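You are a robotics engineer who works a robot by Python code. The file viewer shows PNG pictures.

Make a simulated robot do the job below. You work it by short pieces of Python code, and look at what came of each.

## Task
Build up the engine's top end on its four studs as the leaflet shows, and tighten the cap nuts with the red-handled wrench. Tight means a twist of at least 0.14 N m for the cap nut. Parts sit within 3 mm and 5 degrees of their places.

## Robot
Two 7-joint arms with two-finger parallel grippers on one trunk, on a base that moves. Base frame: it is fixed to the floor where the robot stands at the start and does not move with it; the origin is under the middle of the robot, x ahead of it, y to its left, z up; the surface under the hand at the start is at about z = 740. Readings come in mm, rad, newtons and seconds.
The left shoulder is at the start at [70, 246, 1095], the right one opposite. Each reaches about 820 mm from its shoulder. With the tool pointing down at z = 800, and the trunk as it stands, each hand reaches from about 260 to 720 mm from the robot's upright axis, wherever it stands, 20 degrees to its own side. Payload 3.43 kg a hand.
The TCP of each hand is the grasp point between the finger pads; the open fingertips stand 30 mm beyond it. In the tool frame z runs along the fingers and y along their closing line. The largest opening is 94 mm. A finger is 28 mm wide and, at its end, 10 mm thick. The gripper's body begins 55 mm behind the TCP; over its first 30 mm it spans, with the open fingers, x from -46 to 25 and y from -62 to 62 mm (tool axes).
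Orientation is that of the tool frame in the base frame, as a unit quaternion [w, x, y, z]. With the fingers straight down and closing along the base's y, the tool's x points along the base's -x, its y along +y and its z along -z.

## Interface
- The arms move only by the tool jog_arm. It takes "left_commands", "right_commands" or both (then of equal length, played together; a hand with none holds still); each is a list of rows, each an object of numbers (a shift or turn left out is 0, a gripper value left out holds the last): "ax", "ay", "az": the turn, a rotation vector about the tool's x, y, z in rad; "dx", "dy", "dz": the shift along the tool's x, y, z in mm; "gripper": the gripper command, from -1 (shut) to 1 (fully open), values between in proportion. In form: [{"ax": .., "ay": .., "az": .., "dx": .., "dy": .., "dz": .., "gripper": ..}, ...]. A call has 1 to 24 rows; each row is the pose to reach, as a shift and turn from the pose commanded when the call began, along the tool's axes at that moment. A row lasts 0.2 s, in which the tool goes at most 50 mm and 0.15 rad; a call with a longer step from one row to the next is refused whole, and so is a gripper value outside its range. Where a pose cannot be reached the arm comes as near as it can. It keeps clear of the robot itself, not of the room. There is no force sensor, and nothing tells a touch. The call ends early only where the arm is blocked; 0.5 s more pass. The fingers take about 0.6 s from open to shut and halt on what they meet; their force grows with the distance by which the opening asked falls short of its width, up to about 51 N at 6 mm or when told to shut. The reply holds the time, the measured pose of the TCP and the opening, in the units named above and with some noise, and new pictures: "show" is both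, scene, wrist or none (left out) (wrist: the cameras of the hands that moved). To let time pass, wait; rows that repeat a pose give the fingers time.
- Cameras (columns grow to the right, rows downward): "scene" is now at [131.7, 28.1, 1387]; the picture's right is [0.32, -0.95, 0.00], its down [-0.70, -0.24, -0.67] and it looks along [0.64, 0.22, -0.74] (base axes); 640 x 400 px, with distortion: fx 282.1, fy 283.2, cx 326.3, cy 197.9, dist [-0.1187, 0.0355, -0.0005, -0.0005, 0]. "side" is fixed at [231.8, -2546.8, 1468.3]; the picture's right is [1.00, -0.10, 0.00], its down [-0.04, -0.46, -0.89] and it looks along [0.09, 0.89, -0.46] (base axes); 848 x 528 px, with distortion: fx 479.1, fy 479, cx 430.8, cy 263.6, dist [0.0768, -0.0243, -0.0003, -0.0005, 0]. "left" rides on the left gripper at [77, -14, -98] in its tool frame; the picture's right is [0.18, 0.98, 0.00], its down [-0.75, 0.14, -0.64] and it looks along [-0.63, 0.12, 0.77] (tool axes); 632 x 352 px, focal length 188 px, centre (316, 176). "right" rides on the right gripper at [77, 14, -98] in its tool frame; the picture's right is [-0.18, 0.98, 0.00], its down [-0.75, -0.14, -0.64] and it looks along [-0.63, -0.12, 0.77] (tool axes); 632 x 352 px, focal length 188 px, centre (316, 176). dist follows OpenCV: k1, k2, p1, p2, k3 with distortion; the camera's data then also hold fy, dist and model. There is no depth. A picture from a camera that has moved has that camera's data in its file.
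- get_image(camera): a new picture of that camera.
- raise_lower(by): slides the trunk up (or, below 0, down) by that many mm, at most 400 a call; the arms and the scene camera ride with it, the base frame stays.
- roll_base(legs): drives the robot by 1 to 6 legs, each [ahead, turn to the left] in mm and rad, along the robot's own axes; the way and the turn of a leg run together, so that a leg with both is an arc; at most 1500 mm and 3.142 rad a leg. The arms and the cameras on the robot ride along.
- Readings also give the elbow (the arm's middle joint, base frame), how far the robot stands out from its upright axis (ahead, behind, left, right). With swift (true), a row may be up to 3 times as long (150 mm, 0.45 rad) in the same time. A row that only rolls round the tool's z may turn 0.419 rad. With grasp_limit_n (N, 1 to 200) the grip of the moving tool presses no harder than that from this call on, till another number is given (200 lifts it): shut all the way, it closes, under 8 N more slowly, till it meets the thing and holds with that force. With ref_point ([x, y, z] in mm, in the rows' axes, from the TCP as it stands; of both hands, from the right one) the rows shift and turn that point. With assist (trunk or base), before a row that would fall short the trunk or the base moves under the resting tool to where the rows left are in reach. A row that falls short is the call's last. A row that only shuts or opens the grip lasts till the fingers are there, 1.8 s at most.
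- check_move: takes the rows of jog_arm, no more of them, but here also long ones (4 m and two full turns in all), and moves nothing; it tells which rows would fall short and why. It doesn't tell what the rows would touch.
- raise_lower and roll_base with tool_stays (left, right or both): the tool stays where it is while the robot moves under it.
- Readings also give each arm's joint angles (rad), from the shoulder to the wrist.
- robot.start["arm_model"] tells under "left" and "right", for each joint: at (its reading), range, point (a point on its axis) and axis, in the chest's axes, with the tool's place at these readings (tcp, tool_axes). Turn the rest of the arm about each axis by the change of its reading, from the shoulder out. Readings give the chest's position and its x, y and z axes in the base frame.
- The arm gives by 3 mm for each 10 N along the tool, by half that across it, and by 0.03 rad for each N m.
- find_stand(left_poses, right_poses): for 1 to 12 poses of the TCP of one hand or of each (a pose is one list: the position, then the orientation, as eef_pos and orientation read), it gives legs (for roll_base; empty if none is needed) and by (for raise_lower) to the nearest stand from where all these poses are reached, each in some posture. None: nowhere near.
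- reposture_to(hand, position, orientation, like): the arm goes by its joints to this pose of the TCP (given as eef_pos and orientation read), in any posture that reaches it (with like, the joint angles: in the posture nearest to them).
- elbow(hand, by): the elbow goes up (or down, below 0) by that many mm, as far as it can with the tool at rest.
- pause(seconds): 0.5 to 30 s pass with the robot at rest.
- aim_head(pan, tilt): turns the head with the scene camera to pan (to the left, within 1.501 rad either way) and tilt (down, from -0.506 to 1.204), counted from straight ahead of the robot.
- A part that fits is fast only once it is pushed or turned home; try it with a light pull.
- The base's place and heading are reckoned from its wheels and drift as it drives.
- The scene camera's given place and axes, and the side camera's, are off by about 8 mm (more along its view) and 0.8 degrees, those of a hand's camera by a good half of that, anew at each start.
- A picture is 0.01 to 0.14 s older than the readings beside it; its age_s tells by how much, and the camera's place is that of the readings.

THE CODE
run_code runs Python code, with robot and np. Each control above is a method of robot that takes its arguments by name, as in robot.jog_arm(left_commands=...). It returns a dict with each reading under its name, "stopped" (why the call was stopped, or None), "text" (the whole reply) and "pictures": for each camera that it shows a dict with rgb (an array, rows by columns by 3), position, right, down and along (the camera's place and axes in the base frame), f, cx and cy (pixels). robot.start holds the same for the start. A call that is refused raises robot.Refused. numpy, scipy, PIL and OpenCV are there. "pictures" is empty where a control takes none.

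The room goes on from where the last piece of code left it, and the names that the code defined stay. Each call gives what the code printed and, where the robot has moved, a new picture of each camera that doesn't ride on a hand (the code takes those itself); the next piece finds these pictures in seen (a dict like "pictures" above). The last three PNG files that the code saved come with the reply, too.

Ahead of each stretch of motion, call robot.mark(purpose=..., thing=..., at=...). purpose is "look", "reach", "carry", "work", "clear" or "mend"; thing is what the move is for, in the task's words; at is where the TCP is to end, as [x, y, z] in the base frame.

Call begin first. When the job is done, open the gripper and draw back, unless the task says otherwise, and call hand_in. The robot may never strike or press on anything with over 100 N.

Request:
begin()

```text
The code runs in /workdir/runs/start0.
t: 0.0
left_eef_pos: [456.4, 396.7, 1097.1]
left_orientation: [-0.001, 0.0, 1.0, 0.0]
left_width: 94.3
left_joint angles: [2.909, -0.005, -0.429, 1.702, 0.529, -1.463, -0.033]
left_elbow: [160.9, 256.1, 1371.7]
right_eef_pos: [585.0, -103.0, 1198.4]
right_orientation: [0.0, 0.0, 1.0, 0.0]
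right_width: 94.0
right_joint angles: [2.431, -0.112, 0.384, 0.67, 0.611, -2.208, 1.112]
right_elbow: [275.8, -202.3, 1292.5]
trunk travel left (down, up): [-675.0, 165.0]
robot x, y, heading: [7.1, 1.0, -0.002]
stands out: [642.0, 272.0, 459.0, 309.0]
chest position: [0.4, 0.9, 1094.4]
chest axes: [[1.0, 0.0, -0.0001], [0.0, 1.0, -0.0001], [0.0001, 0.0001, 1.0]]
head pan, tilt: [0.33, 0.833]
at 0 s; pictures: scene, side
```

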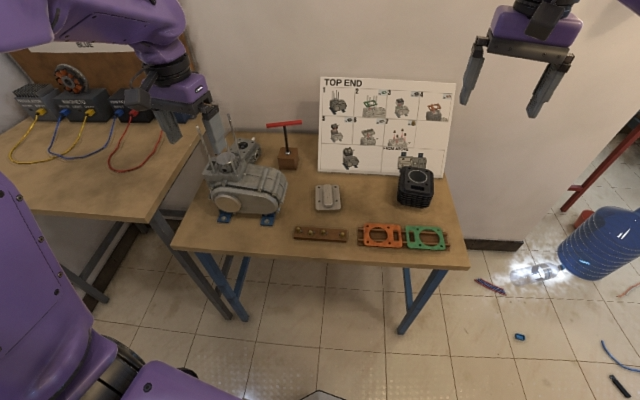

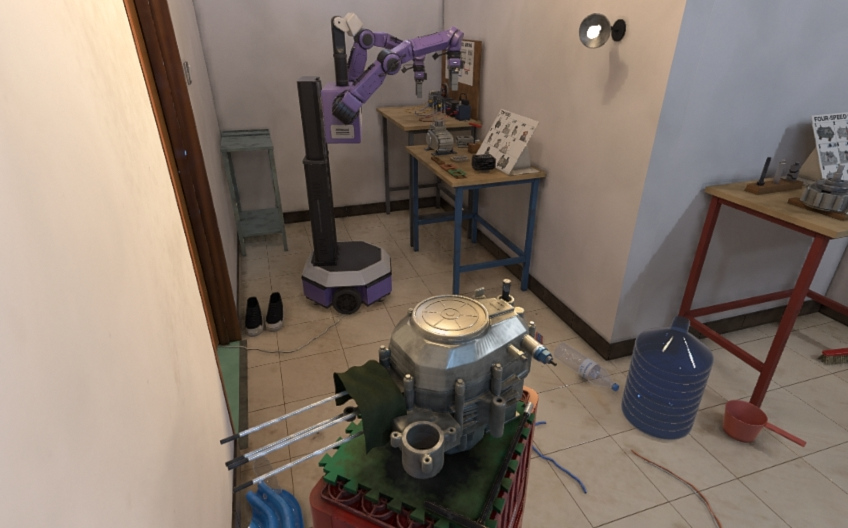

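```python
from PIL import Image
import cv2, json
print(robot.start.keys())
print(json.dumps(robot.start['arm_model'],default=str))
def save(p,name,crop=None,scale=1):
    im=Image.fromarray(p['rgb'] if isinstance(p,dict) else p)
    if crop: im=im.crop(crop)
    if scale!=1: im=im.resize((int(im.width*scale),int(im.height*scale)),Image.LANCZOS)
    im.save(name)
r=robot.get_image(camera='scene'); print(r.keys()); print({k:v for k,v in r['pictures']['scene'].items() if k!='rgb'})
sc=r['pictures']['scene']
save(sc,'a.png',(170,60,490,290),4)
l=robot.get_image(camera='left')['pictures']['left']
rr=robot.get_image(camera='right')['pictures']['right']
save(l,'l.png',scale=2);save(rr,'r.png',scale=2)
```

```text
dict_keys(['stopped', 'text', 't', 'left_eef_pos', 'left_orientation', 'left_width', 'left_joint angles', 'left_elbow', 'right_eef_pos', 'right_orientation', 'right_width', 'right_joint angles', 'right_elbow', 'trunk travel left (down, up)', 'robot x, y, heading', 'stands out', 'chest position', 'chest axes', 'head pan, tilt', 'pictures', 'arm_model'])
{"left": {"at": [2.90981, -0.00524, -0.43022, 1.701, 0.52831, -1.46189, -0.03299], "range": [[-1.15192, 2.96706], [-0.40143, 2.56563], [-2.56563, 2.56563], [0.03491, 2.51327], [-2.86234, 2.86234], [-2.86234, 2.86234], [-3.00197, 3.00197]], "point": [[69.8, 177.0, 0.1], [69.8, 246.2, 0.1], [89.8, 245.7, 84.6], [162.6, 257.0, 275.8], [263.5, 302.8, 268.2], [456.3, 397.0, 192.8], [456.3, 397.0, 137.8]], "axis": [[0.0, -1.0, -0.0001], [-0.9733, 0.0, 0.2297], [-0.2296, 0.0053, -0.9733], [-0.4048, 0.9089, 0.1005], [-0.8478, -0.4142, 0.3311], [0.0282, -0.8656, 0.5], [-0.0005, -0.0002, 1.0]], "slides": [false, false, false, false, false, false, false], "tcp": [456.4, 397.0, 2.8], "tool_axes": [[-1.0, 0.0002, -0.0005], [0.0002,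 1.0, 0.0002], [0.0005, 0.0002, -1.0]]}, "right": {"at": [2.43212, -0.11118, 0.38415, 0.67056, 0.61104, -2.20749, 1.11195], "range": [[-1.15192, 2.96706], [-0.40143, 2.56563], [-2.56563, 2.56563], [0.03491, 2.51327], [-2.86234, 2.86234], [-2.86234, 2.86234], [-3.00197, 3.00197]], "point": [[69.8, -177.2, 0.1], [69.8, -246.4, 0.1], [126.1, -236.8, 65.6], [277.3, -203.2, 199.6], [372.8, -175.8, 249.2], [583.8, -103.4, 293.8], [583.8, -103.4, 238.8]], "axis": [[0.0, -1.0, -0.0001], [0.7588, 0.0001, -0.6513], [0.6473, 0.1109, 0.7541], [-0.3514, 0.9214, 0.1662], [0.9275, 0.3184, 0.196], [0.7765, -0.3835, -0.5], [0.0003, 0.0001, -1.0]], "slides": [false, false, false, false, false, false, false], "tcp": [583.8, -103.3, 103.8], "tool_axes": [[-1.0, 0.0, -0.0003], [-0.0001, 1.0, 0.0001], [0.0003, 0.0001, -1.0]]}}
dict_keys(['stopped', 'text', 'taken', 'pictures'])
{'position': array([ 131.7,   28.1, 1387. ]), 'right': array([ 0.3243, -0.9459,  0.    ]), 'down': array([-0.6995, -0.2399, -0.6732]), 'along': array([ 0.6368,  0.2183, -0.7395]), 'f': 282.1, 'cx': 326.3, 'cy': 197.9, 'fy': 283.2, 'dist': array([-0.1187,  0.0355, -0.0005, -0.0005,  0.    ]), 'model': 'radial', 'age_s': 0.043}
at 0 s; pictures: a.png, l.png, r.png
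```

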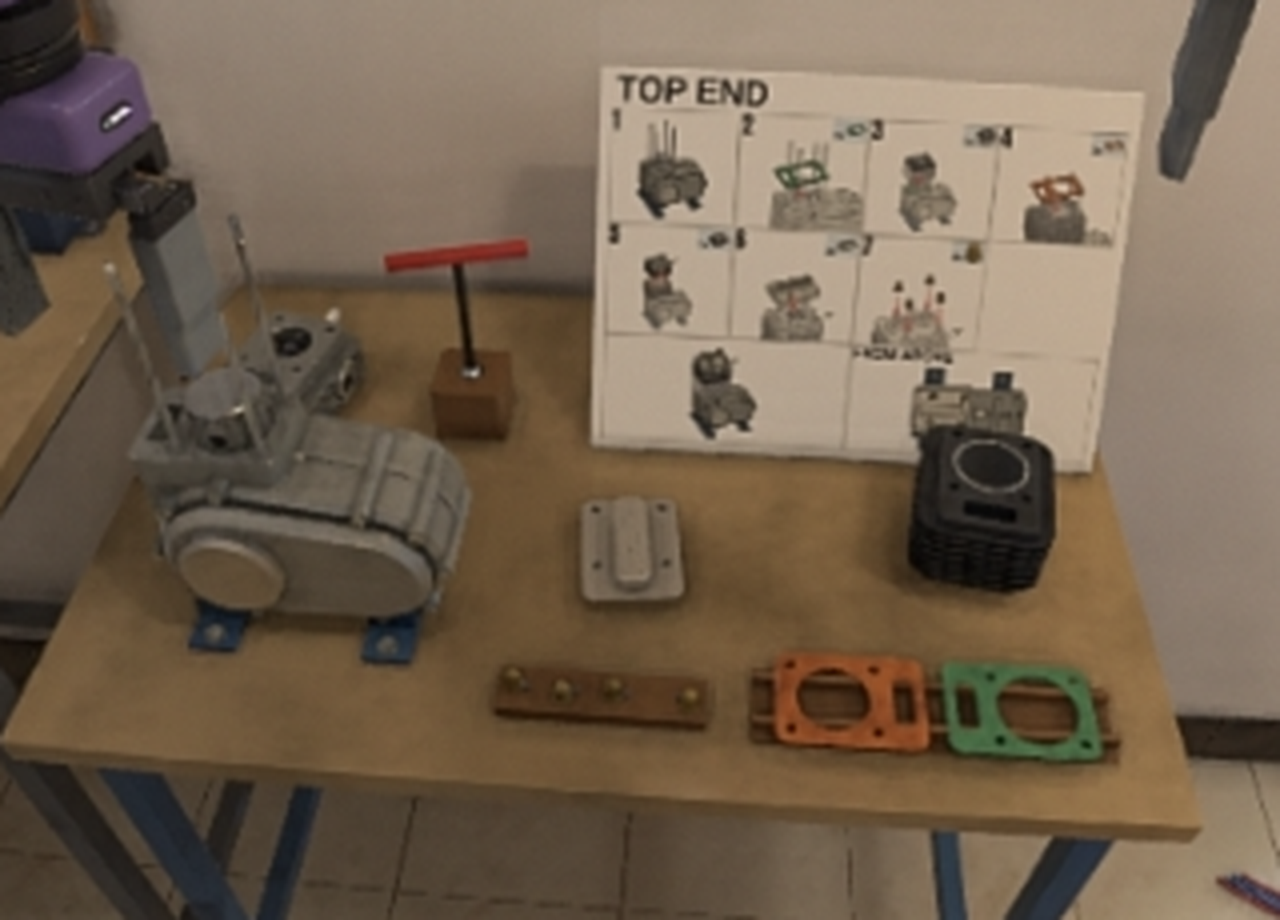

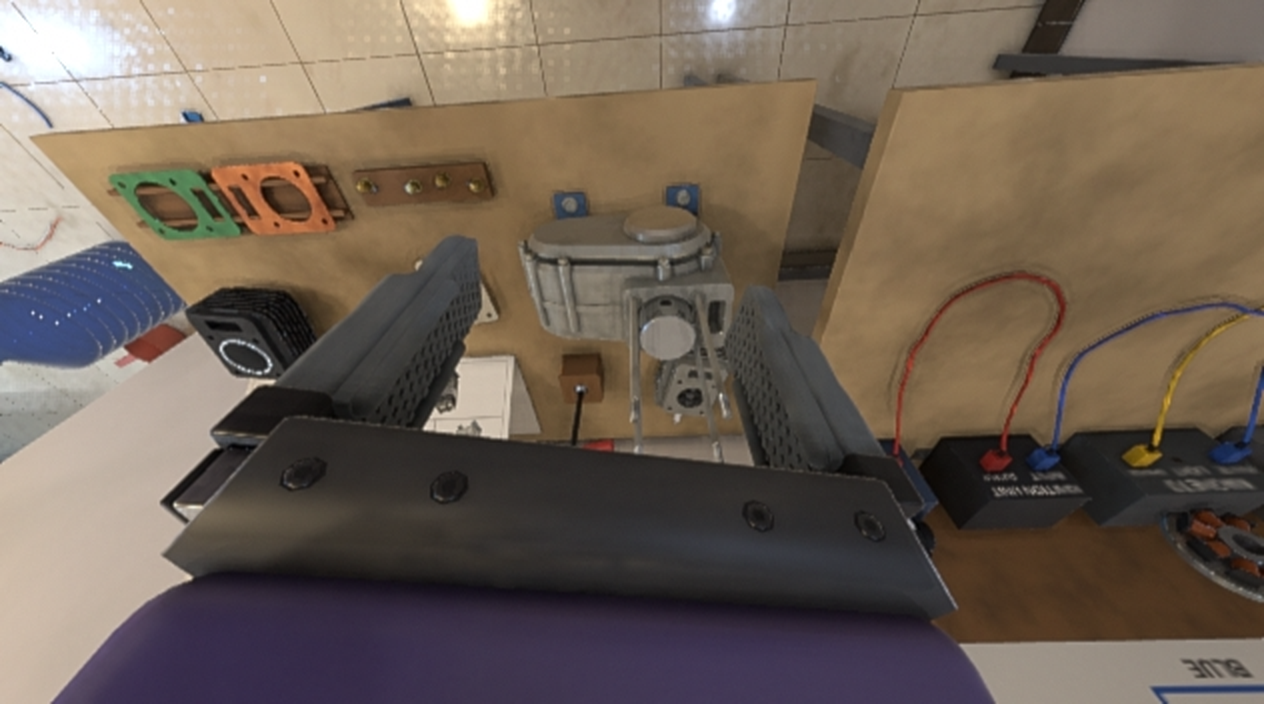

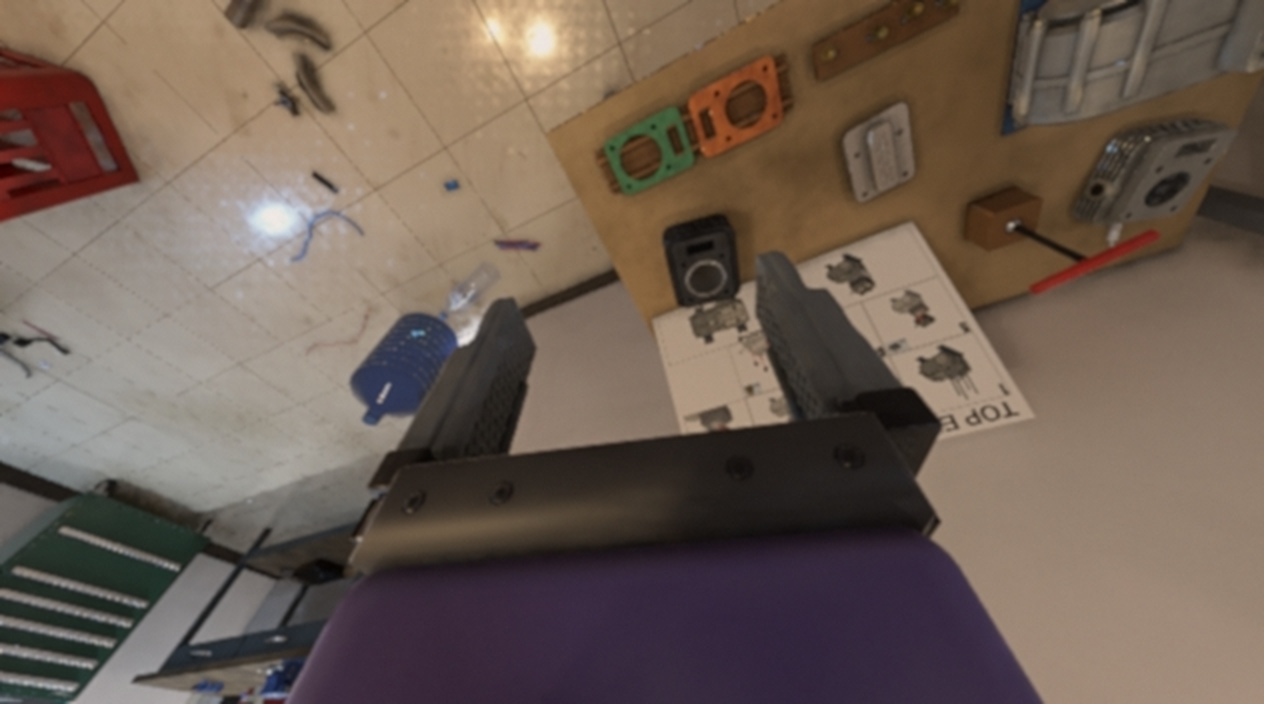

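```python
from scipy.spatial.transform import Rotation as Rot
def grab(cam,n=6):
    ps=[robot.get_image(camera=cam)['pictures'][cam] for _ in range(n)]
    p=dict(ps[-1]); p['rgb']=np.clip(np.mean([q['rgb'].astype(float) for q in ps],0)+.5,0,255).astype(np.uint8)
    for k in ['position','right','down','along']:
        p[k]=np.mean([np.array(q[k],float) for q in ps],0)
    return p
def camR(p):
    R=np.array([p['right'],p['down'],p['along']],float)
    u,s,vt=np.linalg.svd(R); return u@vt
def camK(p): return np.array([[p['f'],0,p['cx']],[0,p.get('fy',p['f']),p['cy']],[0,0,1.]])
def camD(p): return np.array(p.get('dist',np.zeros(5)),float)
def proj(p,X):
    X=np.atleast_2d(np.array(X,float)); c=(X-np.array(p['position']))@camR(p).T
    x=c[:,0]/c[:,2]; y=c[:,1]/c[:,2]; k1,k2,p1,p2,k3=camD(p)
    r2=x*x+y*y; d=1+k1*r2+k2*r2*r2+k3*r2**3
    xd=x*d+2*p1*x*y+p2*(r2+2*x*x); yd=y*d+p1*(r2+2*y*y)+2*p2*x*y
    return np.stack([p['f']*xd+p['cx'],p.get('fy',p['f'])*yd+p['cy']],1)
def ray(p,uv):
    uv=np.array(uv,float).reshape(-1,1,2)
    n=cv2.undistortPointsIter(uv,camK(p),camD(p),None,None,(3,50,1e-9)).reshape(-1,2)
    d=np.c_[n,np.ones(len(n))]@camR(p); return d/np.linalg.norm(d,axis=1)[:,None]
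def onz(p,uv,z):
    d=ray(p,uv); o=np.array(p['position']); return o+d*((z-o[2])/d[:,2])[:,None]
def tri(obs):
    A=np.zeros((3,3));b=np.zeros(3)
    for p,uv in obs:
        d=ray(p,uv)[0]; M=np.eye(3)-np.outer(d,d); A+=M; b+=M@np.array(p['position'])
    X=np.linalg.solve(A,b); return X,[np.round(proj(p,X)[0]-np.array(uv),1) for p,uv in obs]
def plane_view(p,o,ex,ey,w,h,s):
    u,v=np.meshgrid(np.arange(int(w*s))/s,np.arange(int(h*s))/s)
    X=np.array(o,float)+u.reshape(-1,1)*np.array(ex,float)+v.reshape(-1,1)*np.array(ey,float)
    m=proj(p,X).reshape(u.shape+(2,)).astype(np.float32)
    return cv2.remap(p['rgb'],m[...,0],m[...,1],cv2.INTER_CUBIC)
def top(p,x0,x1,y0,y1,z,s=2,grid=50):
    im=plane_view(p,[x1,y1,z],[0,-1,0],[-1,0,0],y1-y0,x1-x0,s).copy()
    if grid:
        for x in range(int(np.ceil(x0/grid)*grid),int(x1)+1,grid):
            v=int((x1-x)*s); cv2.line(im,(0,v),(12,v),(0,255,255),1); cv2.putText(im,str(x),(14,v+4),0,.4,(0,255,255),1)
            for y in range(int(np.ceil(y0/grid)*grid),int(y1)+1,grid):
                cv2.drawMarker(im,(int((y1-y)*s),v),(0,255,255),cv2.MARKER_CROSS,5,1)
        for y in range(int(np.ceil(y0/grid)*grid),int(y1)+1,grid):
            u=int((y1-y)*s); cv2.line(im,(u,0),(u,12),(0,255,255),1); cv2.putText(im,str(y),(u-12,24),0,.4,(0,255,255),1)
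    return im
S0=grab('scene',12); L0=grab('left',12); R0=grab('right',12); D0=grab('side',8)
save(S0,'a.png',(312,70,464,185),9)
save(top(S0,300,900,-250,600,740,1.6),'b.png')
save(D0,'c.png',(390,70,560,210),7)
print({k:v for k,v in L0.items() if k!='rgb'})
```

```text
{'position': array([ 378.8,  383.1, 1197.1]), 'right': array([-0.1849,  0.9827,  0.001 ]), 'down': array([0.7532, 0.141 , 0.6426]), 'along': array([ 0.6313,  0.1196, -0.7662]), 'f': 187.9, 'cx': 316.0, 'cy': 176.0, 'age_s': 0.055}
at 0 s; pictures: a.png, b.png, c.png
```

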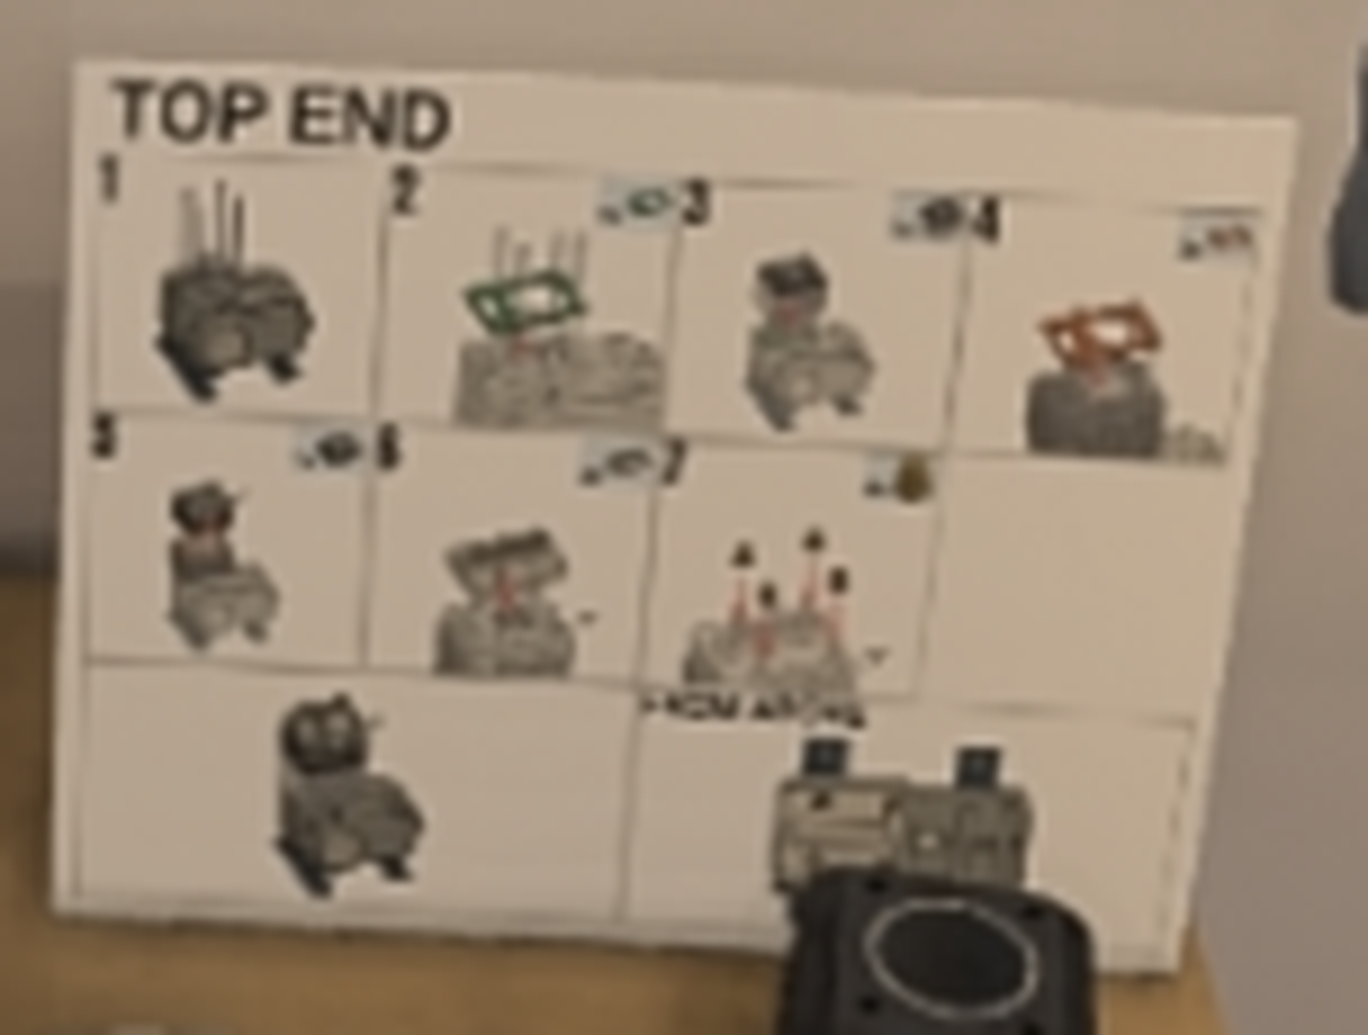

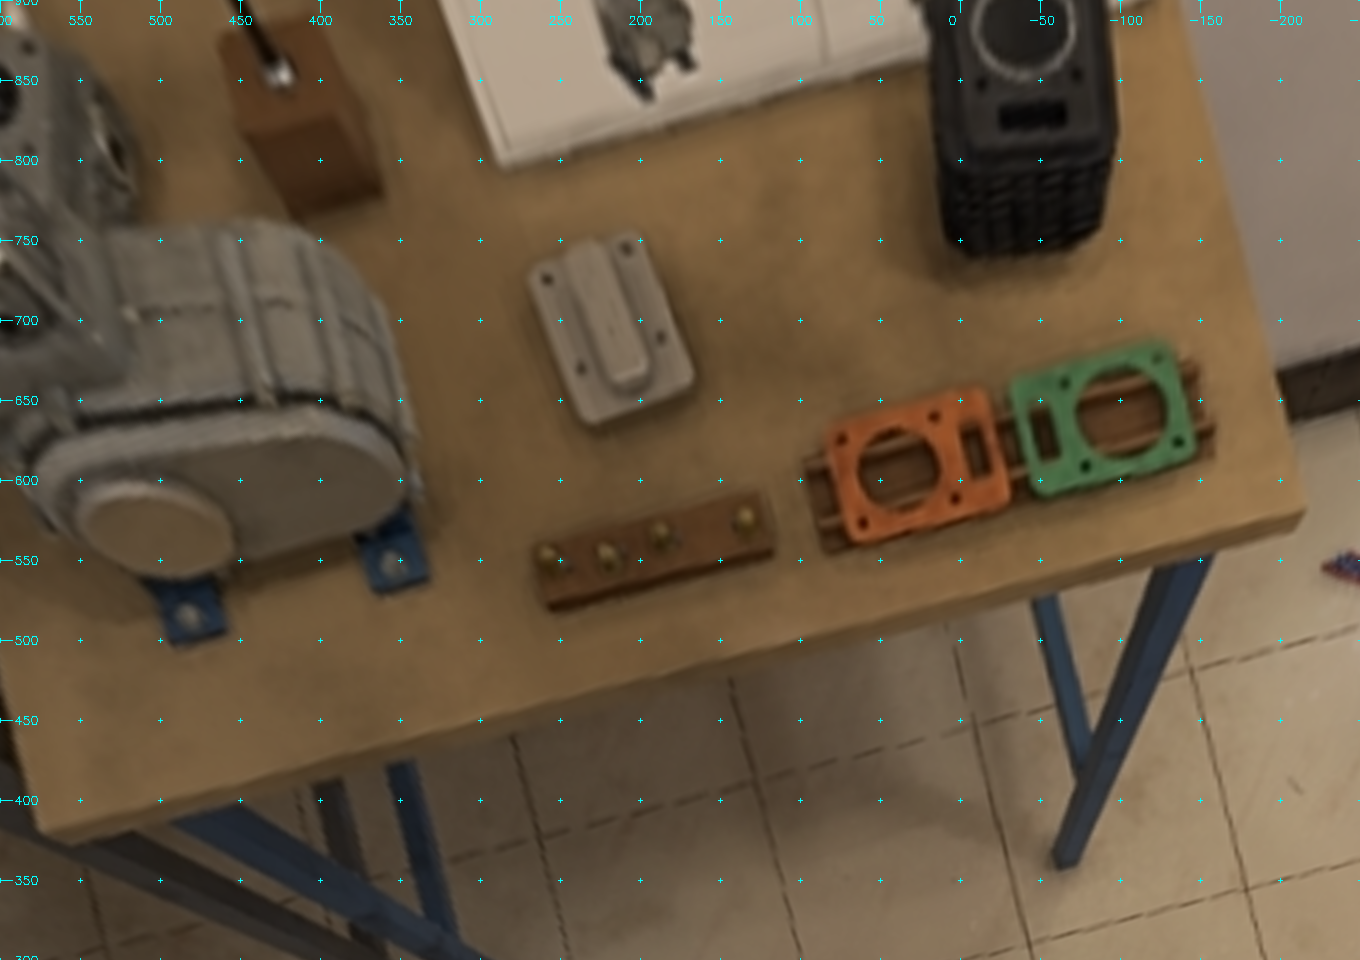

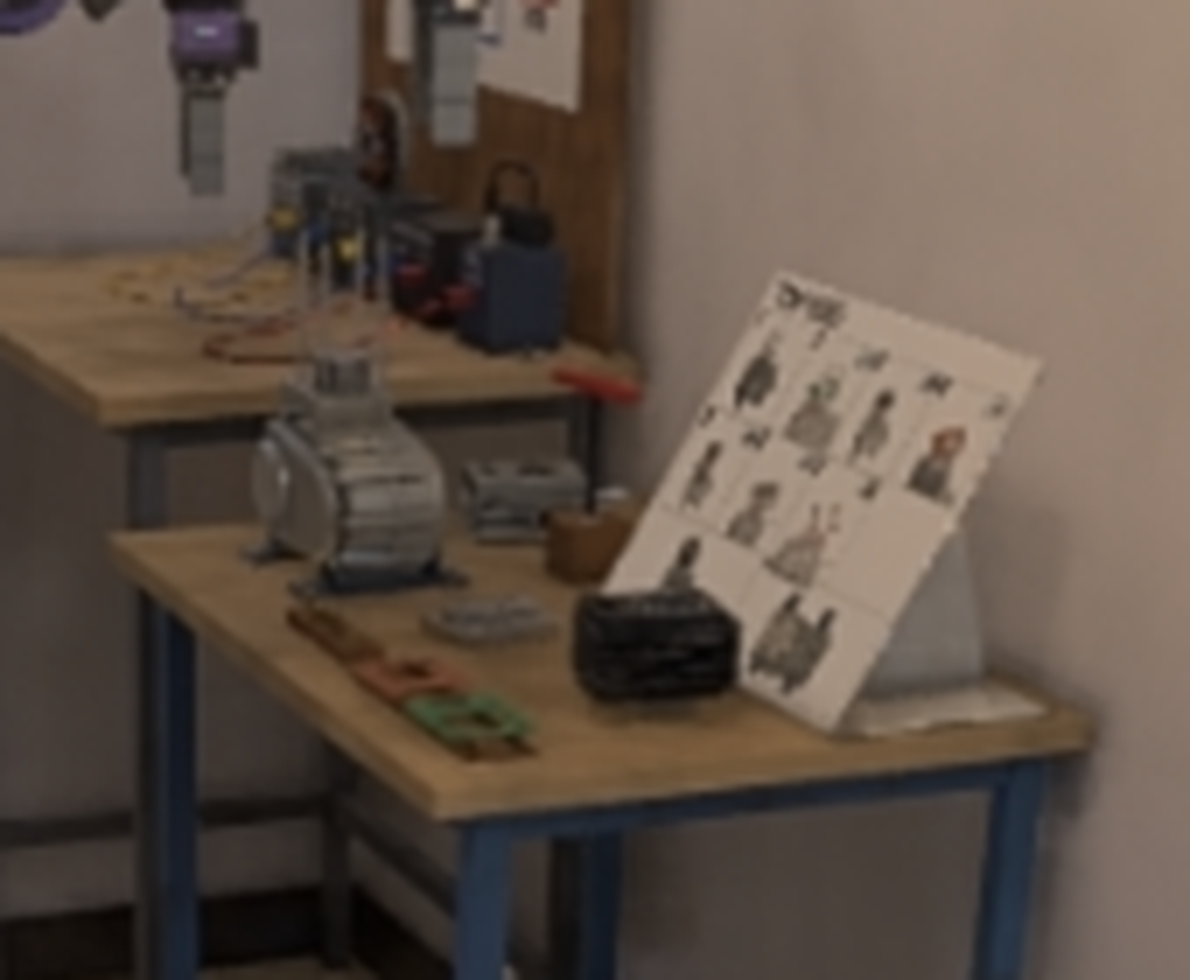

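```python
def saverot(p,name,crop=None,scale=1):
    im=Image.fromarray(p['rgb'])
    if crop: im=im.crop(crop)
    im=im.resize((int(im.width*scale),int(im.height*scale)),Image.LANCZOS).rotate(180); im.save(name)
saverot(L0,'a.png',(240,80,400,240),7)
saverot(R0,'b.png',(280,0,632,230),4)
save(S0,'c.png',(190,100,310,235),8)
```

```text
at 0 s; pictures: a.png, b.png, c.png
```

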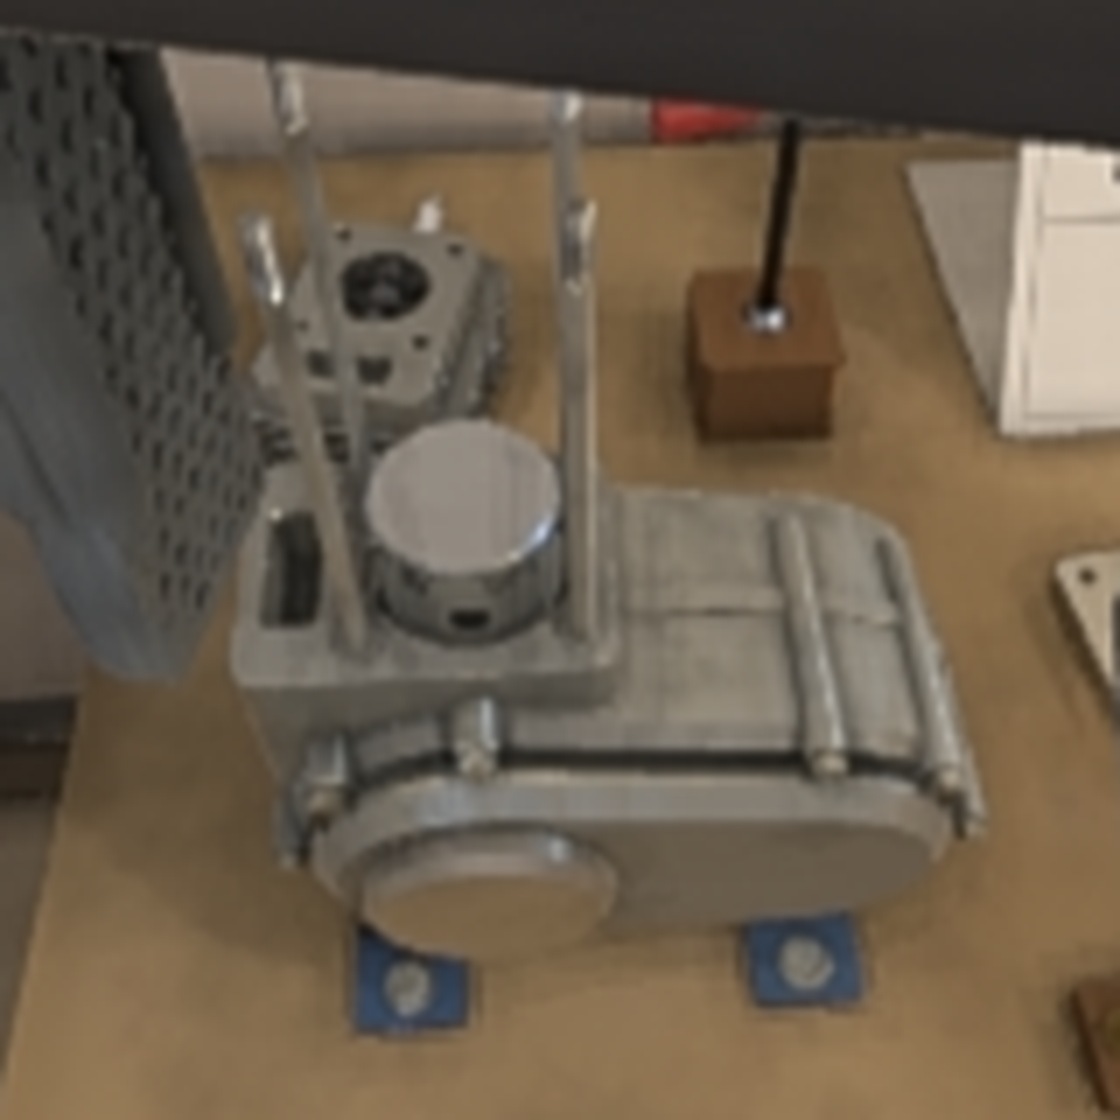

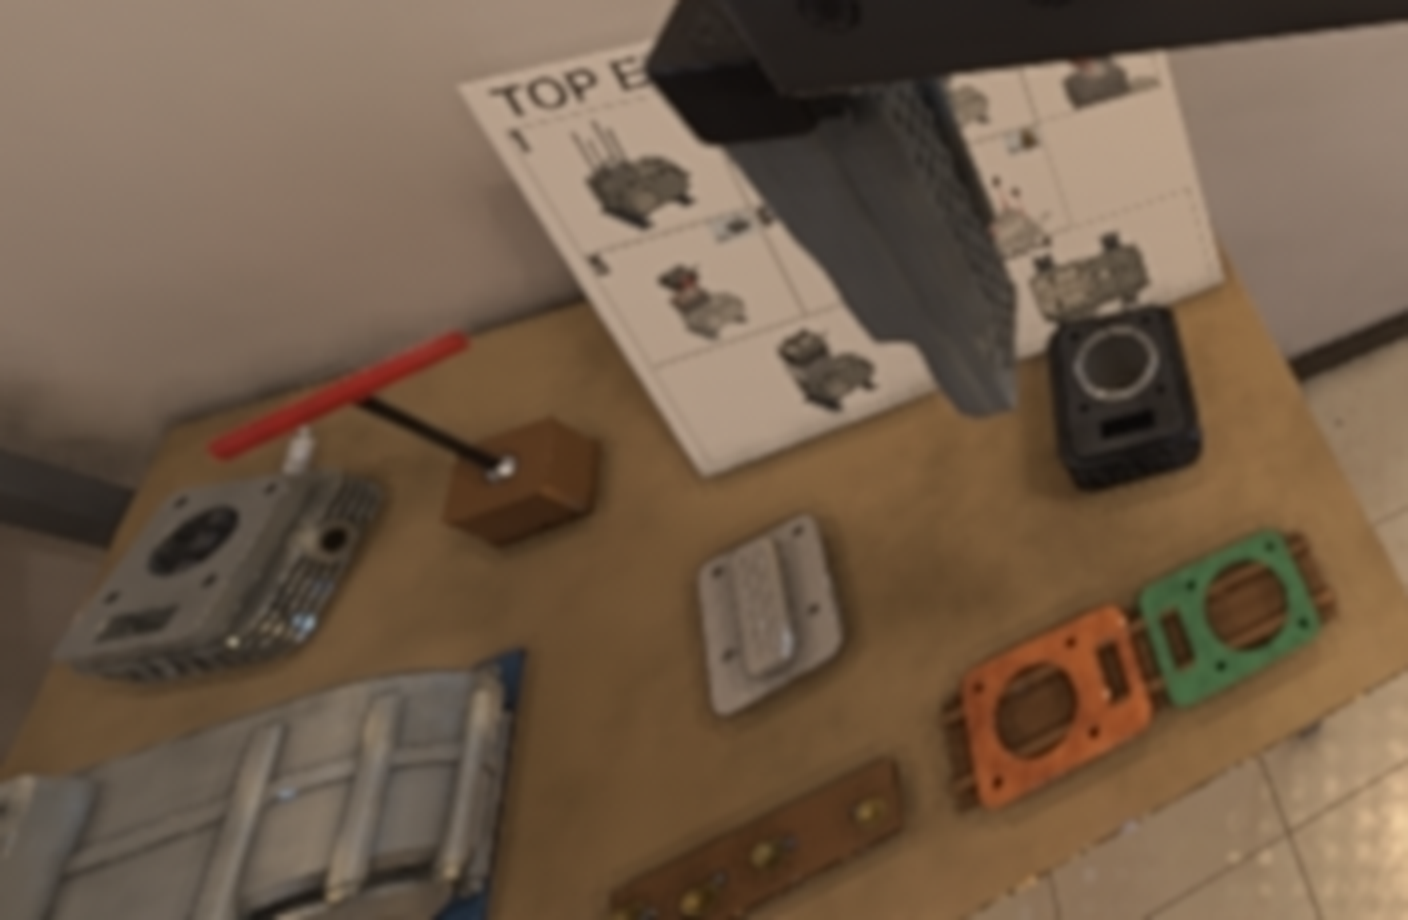

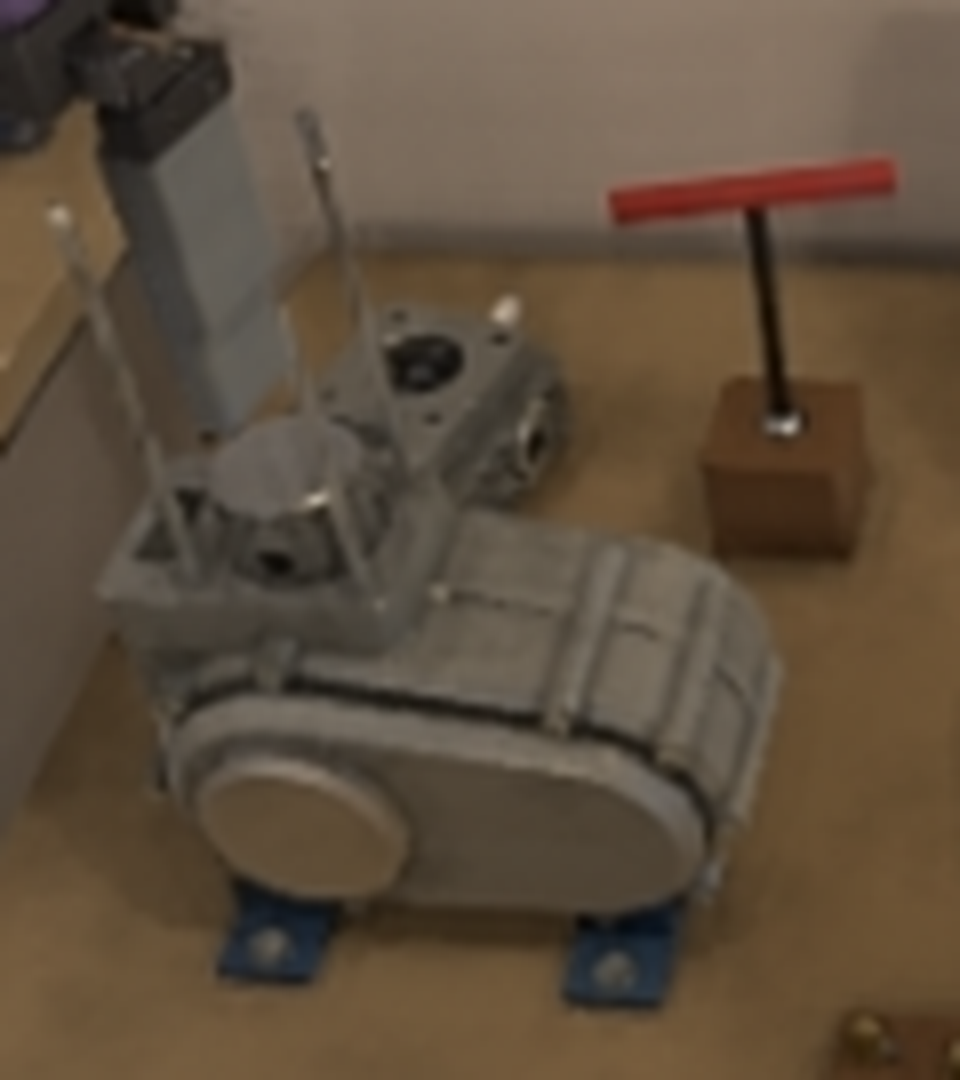

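```python
Lp=lambda X,Y:(400-X/7-.5,240-Y/7-.5)
Rp=lambda X,Y:(632-X/4-.5,230-Y/4-.5)
Sp=lambda X,Y:(190+X/8-.5,100+Y/8-.5)
Dp=lambda X,Y:(390+X/7-.5,70+Y/7-.5)
np.set_printoptions(precision=1,suppress=True,linewidth=150)
T={'NL top':[(L0,Lp(255,220)),(S0,Sp(58,213))],
'FR top':[(L0,Lp(567,92)),(S0,Sp(307,112))],
'NL base':[(L0,Lp(355,648)),(S0,Sp(197,580))],
'NR base':[(L0,Lp(582,640)),(S0,Sp(368,595))],
'piston':[(L0,Lp(462,497)),(S0,Sp(288,467))],
'boltL':[(L0,Lp(408,987)),(S0,Sp(270,943))],
'boltR':[(L0,Lp(806,963)),(S0,Sp(616,970))],
'socket':[(L0,Lp(767,318)),(S0,Sp(783,424)),(R0,Rp(500,466))],
'handleL':[(S0,Sp(612,207)),(R0,Rp(213,451)),(D0,Dp(555,377))],
'handleR':[(S0,Sp(895,175)),(R0,Rp(467,340)),(D0,Dp(638,393))],
'head FL':[(L0,Lp(344,235)),(S0,Sp(399,317)),(R0,Rp(181,501))],
'head FR':[(L0,Lp(456,249)),(S0,Sp(501,338)),(R0,Rp(271,488))],
'head NR':[(L0,Lp(420,343)),(S0,Sp(432,416)),(R0,Rp(209,580))],
'head NL':[(L0,Lp(303,326)),(S0,Sp(329,396)),(R0,Rp(112,596))],
}
def St(X,Y): return proj(S0,[900-Y/1.6,600-X/1.6,740])[0]
T.update({'g1':[(S0,St(1158,357)),(R0,Rp(1270,546))],'g2':[(S0,St(1178,441)),(R0,Rp(1303,623))],'g3':[(S0,St(1086,467)),(R0,Rp(1221,666))],'g4':[(S0,St(1064,384)),(R0,Rp(1191,585))],
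'o1':[(S0,St(934,416)),(R0,Rp(1071,642))],'o2':[(S0,St(955,498)),(R0,Rp(1094,732))],'o3':[(S0,St(862,523)),(R0,Rp(997,782))],'o4':[(S0,St(841,439)),(R0,Rp(978,688))],
'c1':[(S0,St(626,248)),(R0,Rp(797,532))],'c2':[(S0,St(660,337)),(R0,Rp(812,609))],'c3':[(S0,St(581,368)),(R0,Rp(729,653))],'c4':[(S0,St(547,279)),(R0,Rp(718,571))],
'b2':[(S0,St(1077,76)),(R0,Rp(1159,388))],'b3':[(S0,St(981,84)),(R0,Rp(1083,408))],'bore':[(S0,St(1023,28)),(R0,Rp(1116,364))],
'n4':[(S0,St(746,518)),(R0,Rp(868,812))],'n3':[(S0,St(660,534)),(R0,Rp(764,853))],
})
for k,v in T.items(): print(k,*tri(v))
```

```text
NL top [ 539.6  472.3 1045.5] [array([ 0.4, -2.3]), array([ 0.4, -1.2])]
FR top [ 595.7  427.3 1045.8] [array([-0.2,  2.3]), array([-0.1,  1.4])]
NL base [542.1 475.3 901.8] [array([ 0.4, -0.6]), array([ 0.3, -0.4])]
NR base [555.  418.1 901.3] [array([ 0.4, -0.9]), array([ 0.4, -0.6])]
piston [574.2 452.7 929.8] [array([ 0.3, -0.7]), array([ 0.3, -0.5])]
boltL [501.9 464.4 765.4] [array([ 0.3, -0.3]), array([ 0.3, -0.2])]
boltR [532.  340.7 766.6] [array([ 0.3, -0.5]), array([ 0.3, -0.3])]
socket [791.5 384.5 797.5] [array([ 1.1, -0.1]), array([1.9, 0.1]), array([ 1.7, -0.7])]
handleL [767.8 445.2 892.1] [array([-0.6,  3.8]), array([-0.5, -3.5]), array([ 2.2, -2.4])]
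handleR [820.4 345.5 894.3] [array([0.2, 3.7]), array([ 1.6, -2.4]), array([ 1.9, -2. ])]
head FL [805.3 578.2 799.1] [array([ 1. , -0.7]), array([ 1.7, -0. ]), array([ 2. , -0.1])]
head FR [803.7 525.1 800.4] [array([ 0.9, -0.8]), array([1.7, 0.1]), array([2.2, 0. ])]
head NR [746.6 526.4 799.4] [array([ 1. , -0.4]), array([1.7, 0.3]), array([ 2.2, -0.3])]
head NL [747.6 578.6 798. ] [array([ 1.1, -0.6]), array([ 1.6, -0. ]), array([ 1.9, -0.3])]
g1 [ 657.6 -120.2  762.2] [array([0.6, 0.3]), array([0.6, 0.1])]
g2 [ 608.2 -132.3  760.8] [array([0.5, 0.2]), array([0.6, 0.1])]
g3 [594.9 -77.3 757.2] [array([0.5, 0.3]), array([0.6, 0.1])]
g4 [644.5 -64.3 757.9] [array([0.6, 0.4]), array([0.8, 0.1])]
o1 [625.8  14.6 756.6] [array([0.6, 0.5]), array([0.8, 0.2])]
o2 [575.3   2.  757.7] [array([0.6, 0.4]), array([0.8, 0.2])]
o3 [562.1  58.6 754.5] [array([0.6, 0.5]), array([0.9, 0.2])]
o4 [611.1  71.1 757.3] [array([0.6, 0.6]), array([0.9, 0.2])]
c1 [731.5 202.8 751.4] [array([0.6, 0.8]), array([1.1, 0.4])]
c2 [678.  182.6 751. ] [array([0.5, 0.6]), array([0.9, 0.3])]
c3 [662.4 232.3 746.6] [array([0.5, 0.7]), array([1. , 0.3])]
c4 [716.1 252.6 747.4] [array([0.6, 0.8]), array([1.1, 0.4])]
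b2 [753.8 -61.2 827.6] [array([0.6, 0.4]), array([0.7, 0.2])]
b3 [748.7  -9.6 827.8] [array([0.6, 0.5]), array([0.8, 0.3])]
bore [777.5 -32.7 828.8] [array([0.8, 0.7]), array([1. , 0.3])]
n4 [561.4 128.1 759.3] [array([0.7, 0.7]), array([1.2, 0.3])]
n3 [553.5 181.5 757.2] [array([0.5, 0.5]), array([0.9, 0.2])]
at 0 s; pictures: none, as the robot has not moved
```

```python
from scipy.optimize import least_squares
AM=robot.start['arm_model']
def fk(hand,q,full=False):
    m=AM[hand]; R=np.eye(3); t=np.zeros(3); pts=[]; ax=[]
    for i in range(7):
        a=np.array(m['axis'][i]); a=a/np.linalg.norm(a); p=np.array(m['point'][i])
        pts.append(R@p+t); ax.append(R@a)
        Ri=Rot.from_rotvec(a*(q[i]-m['at'][i])).as_matrix(); ti=p-Ri@p
        t=R@ti+t; R=R@Ri
    P=R@np.array(m['tcp'])+t; RR=R@np.array(m['tool_axes']).T
    return (P,RR,np.array(pts),np.array(ax)) if full else (P,RR)
def ik(hand,P,R,q0,it=80):
    rg=np.array(AM[hand]['range']); q=np.array(q0,float); mid=rg.mean(1); half=(rg[:,1]-rg[:,0])/2
    for k in range(it):
        p,r,pts,ax=fk(hand,q,True)
        e=np.r_[(P-p)/300,Rot.from_matrix(R@r.T).as_rotvec()]
        J=np.vstack([np.cross(ax,p-pts).T/300,ax.T])
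        Ji=J.T@np.linalg.inv(J@J.T+1e-3*np.eye(6))
        x=(q-mid)/half; g=-0.15*x**7 if k<it-10 else 0*x
        dq=Ji@e+(np.eye(7)-Ji@J)@g
        dq*=min(1,0.3/max(1e-9,np.abs(dq).max()))
        q=np.clip(q+dq,rg[:,0],rg[:,1])
    p,r=fk(hand,q)
    return q,np.linalg.norm(P-p),np.linalg.norm(Rot.from_matrix(R@r.T).as_rotvec()),np.min(np.minimum(q-rg[:,0],rg[:,1]-q))
def Rz(deg): return Rot.from_euler('z',deg,degrees=True).as_matrix()
RD=np.diag([-1.,1,-1])
def toolR(yaw,lean=0):
    # yaw: heading in which the camera looks (0 = start pose); lean>0: fingertips swing toward the camera's side (camera ends on top)
    return Rz(yaw)@RD@Rot.from_euler('y',lean,degrees=True).as_matrix()
print(toolR(0,40))
# legs
print('feet',onz(S0,[(401,333),(245,320)],0), 'second table',onz(S0,[(226,319),(105,302)],0))
print('table corners',onz(S0,[(469,266),(171,245),(232,132)],740))
for n in ['ahead']: print(robot.start['stands out'])
save(D0,'a.png',(280,130,560,330),4.5)
save(S0,'b.png',(150,230,500,400),3.5)
```

```text
[[-0.8  0.  -0.6]
 [ 0.   1.   0. ]
 [ 0.6  0.  -0.8]]
feet [[ 623.  -178.9    0. ]
 [ 437.3  552.4    0. ]] second table [[ 408.3  643.4    0. ]
 [ 245.5 1302.3    0. ]]
table corners [[ 582.5 -213.3  740. ]
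 [ 381.4  570.6  740. ]
 [ 903.9  694.6  740. ]]
[642.0, 272.0, 459.0, 309.0]
at 0 s; pictures: a.png, b.png
```

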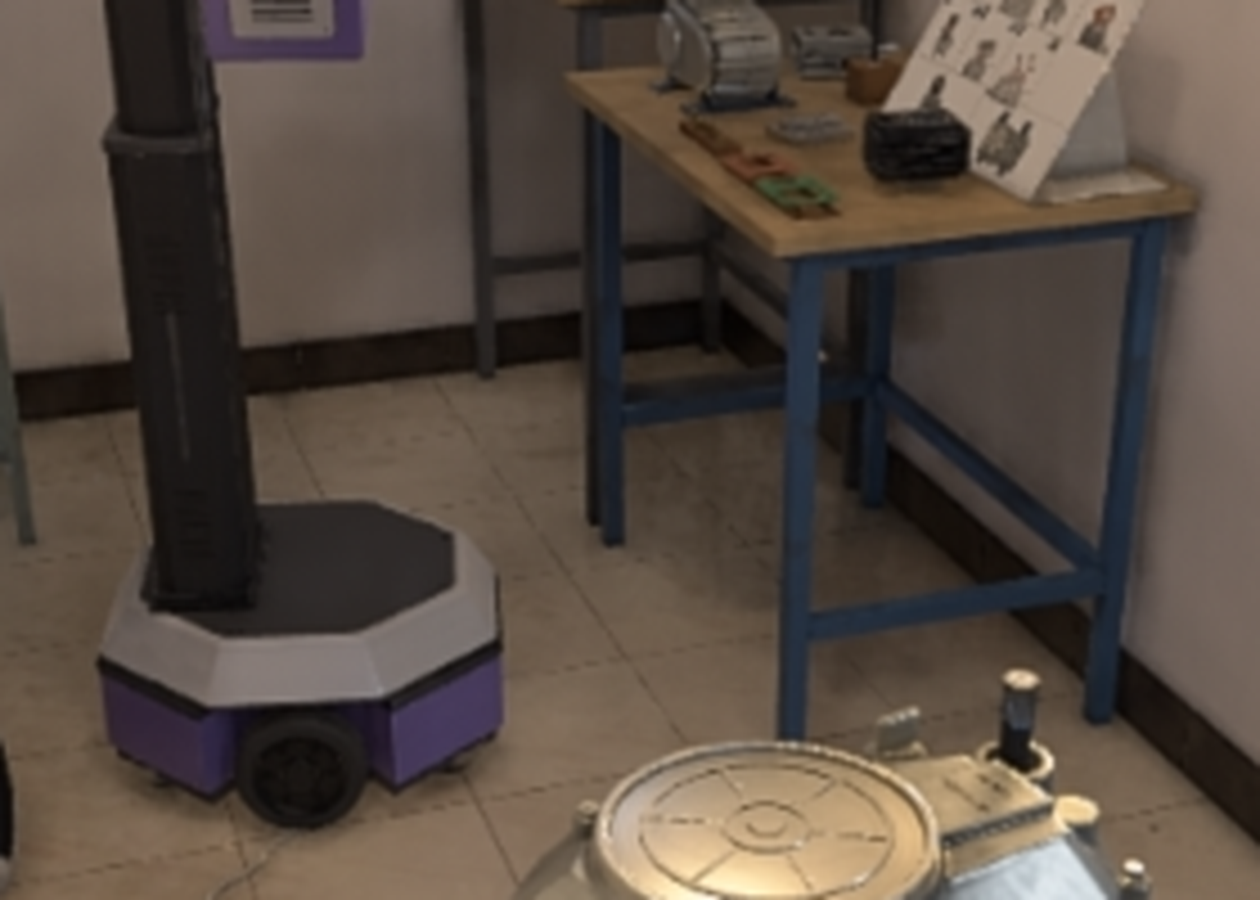

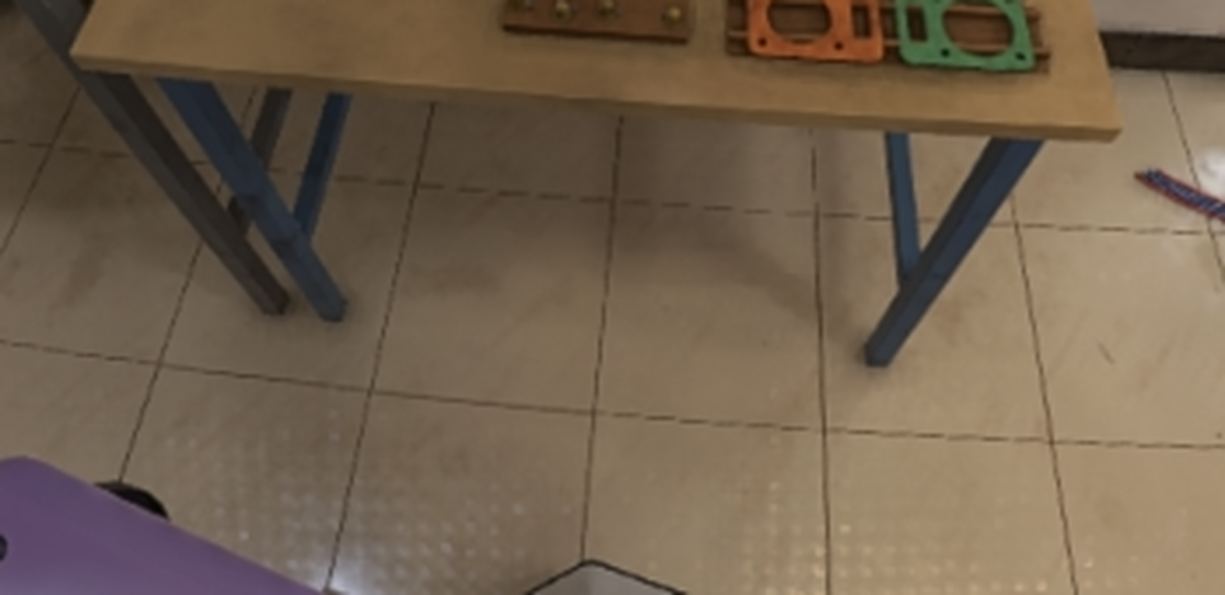

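```python
np.set_printoptions(precision=2,suppress=True,linewidth=170)
TH=14.3
def uv2xy(u,v,z=0): return Rz(TH)@np.array([u,v,z],float)
poses={
'R green pick':('right',[620,-125,770],toolR(-76,48)),
'R green top':('right',[578,420,1075],toolR(-76,48)),
'R green low':('right',[578,420,915],toolR(-76,48)),
'R barrel pick':('right',[770,-33,840],toolR(6)),
'R barrel top':('right',[568,455,1160],toolR(-76)),
'R barrel low':('right',[568,455,990],toolR(-76)),
'R or pick':('right',[594,30,785],toolR(-76)),
'R or top':('right',[568,455,1090],toolR(104)),
'R or pick2':('right',[594,30,785],toolR(104)),
'L or pick':('left',[594,30,785],toolR(104)),
'L or pick2':('left',[594,30,785],toolR(-76)),
'L head pick':('left',[770,552,800],toolR(0)),
'L head top':('left',[568,455,1130],toolR(-76)),
'L cover':('left',[690,215,775],toolR(19)),
'L nut':('left',[561,128,785],toolR(14)),
'L nut top':('left',[568,455,1085],toolR(14)),
'L wr pick':('left',[791,385,915],toolR(14)),
'L wr top':('left',[568,455,1215],toolR(14)),
}
q0={'left':np.array(robot.start['left_joint angles']),'right':np.array(robot.start['right_joint angles'])}
def evalstand(u,v,h,dz):
    C=uv2xy(u,v,1094.4+dz); Rb=Rz(h); out={}
    for k,(hand,P,R) in poses.items():
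        best=None
        for j7 in (-2,0,2):
            qq=np.array([1.5,0.4,0,1.5,0.5,-1.3,j7])
            q,e,a,m=ik(hand,Rb.T@(np.array(P)-C),Rb.T@R,qq,50)
            s=m-e/10-a*10
            if best is None or s>best[0]: best=(s,q,e,a,m)
        out[k]=best
    return out
for st in [(265,110,14.3,60),(265,110,14.3,120)]:
    print(st)
    for k,b in evalstand(*st).items(): print('  %-14s'%k,b[1],'err %.1f %.3f marg %.2f'%b[2:])
```

```text
(265, 110, 14.3, 60)
  R green pick   [ 1.91  0.54 -0.49  1.75  1.37 -1.36  0.3 ] err 0.0 0.000 marg 0.76
  R green top    [ 2.48  0.07  0.88  1.86  0.5  -0.41  1.93] err 0.0 0.000 marg 0.47
  R green low    [ 2.01  0.04  0.84  1.81  0.41 -0.09  1.5 ] err 0.0 0.000 marg 0.45
  R barrel pick  [ 2.29  0.48  0.07  1.82 -0.59 -0.65  0.66] err 0.0 0.000 marg 0.67
  R barrel top   [ 2.04 -0.34  1.66  0.97 -0.39 -2.19 -2.57] err 0.0 0.000 marg 0.07
  R barrel low   [ 1.64 -0.27  1.58  1.21 -0.88 -1.93 -2.59] err 0.0 0.000 marg 0.13
  R or pick      [2.22 0.16 0.11 2.32 1.06 0.24 0.34] err 0.0 0.000 marg 0.19
  R or top       [ 2.17 -0.32  1.31  1.12 -0.32 -1.76  0.3 ] err 0.0 0.000 marg 0.08
  R or pick2     [1.74 1.08 0.73 2.32 0.79 1.21 2.57] err 0.0 0.000 marg 0.20
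  L or pick      [ 1.07 -0.4   1.45  1.1  -1.48 -1.74 -2.62] err 8.5 0.014 marg 0.00
  L or pick2     [ 1.05 -0.4   1.47  1.1   0.55  1.76  2.58] err 7.0 0.011 marg 0.00
  L head pick    [ 1.76  0.27  0.51  1.04 -0.45 -1.05  0.38] err 0.0 0.000 marg 0.67
  L head top     [ 2.62  0.87  0.93  2.07 -0.35 -1.82 -0.04] err 0.0 0.000 marg 0.35
  L cover        [ 1.67 -0.16  0.85  1.29 -0.92 -1.06  1.65] err 0.0 0.000 marg 0.25
  L nut          [ 1.59 -0.2   1.04  1.61  1.24  1.22 -1.68] err 0.0 0.000 marg 0.20
  L nut top      [ 2.61  0.86  0.83  2.14 -0.48 -1.66  1.47] err 0.0 0.000 marg 0.36
  L wr pick      [ 1.98  0.03  0.65  1.14 -0.36 -1.25  1.  ] err 0.0 0.000 marg 0.44
  L wr top       [ 2.61  0.84  1.12  1.88 -0.09 -2.15  1.69] err 0.0 0.000 marg 0.36
(265, 110, 14.3, 120)
  R green pick   [ 1.7   0.61 -0.34  1.58  1.36 -1.31  0.29] err 0.0 0.000 marg 0.94
  R green top    [ 2.32  0.05  0.86  1.88  0.49 -0.27  1.74] err 0.0 0.000 marg 0.45
  R green low    [ 1.81  0.04  0.84  1.72  0.36 -0.04  1.39] err 0.0 0.000 marg 0.44
  R barrel pick  [ 2.1   0.45  0.09  1.73 -0.62 -0.52  0.63] err 0.0 0.000 marg 0.79
  R barrel top   [ 1.9  -0.3   1.65  1.1  -0.57 -2.08 -2.57] err 0.0 0.000 marg 0.10
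  R barrel low   [ 1.5  -0.27  1.54  1.21 -1.04 -1.86 -2.63] err 0.0 0.000 marg 0.13
  R or pick      [1.96 0.34 0.2  2.17 0.87 0.44 0.27] err 0.0 0.000 marg 0.34
  R or top       [ 2.05 -0.32  1.28  1.19 -0.48 -1.64  0.3 ] err 0.0 0.000 marg 0.09
  R or pick2     [1.37 1.07 0.96 2.17 0.64 1.19 2.56] err 0.0 0.000 marg 0.34
  L or pick      [ 0.92 -0.4   1.43  0.93 -1.66 -1.63 -2.75] err 33.3 0.050 marg 0.00
  L or pick2     [ 0.87 -0.4   1.49  0.92  0.42  1.67  2.52] err 30.7 0.046 marg 0.00
  L head pick    [ 1.58  0.22  0.51  0.86 -0.44 -1.    0.31] err 0.0 0.000 marg 0.62
  L head top     [ 2.71  0.77  0.68  2.16 -0.48 -1.5  -0.22] err 0.0 0.000 marg 0.26
  L cover        [ 1.47 -0.18  0.85  1.13 -1.04 -1.05  1.62] err 0.0 0.000 marg 0.22
  L nut          [ 1.37 -0.2   1.03  1.48 -1.4  -1.25  2.11] err 0.0 0.000 marg 0.20
  L nut top      [ 2.67  0.72  0.59  2.2  -0.6  -1.32  1.3 ] err 0.0 0.000 marg 0.30
  L wr pick      [ 1.85  0.01  0.63  1.08 -0.43 -1.16  0.97] err 0.0 0.000 marg 0.41
  L wr top       [ 2.58  0.88  1.04  2.02 -0.28 -1.95  1.61] err 0.0 0.000 marg 0.39
at 0 s; pictures: none, as the robot has not moved
```

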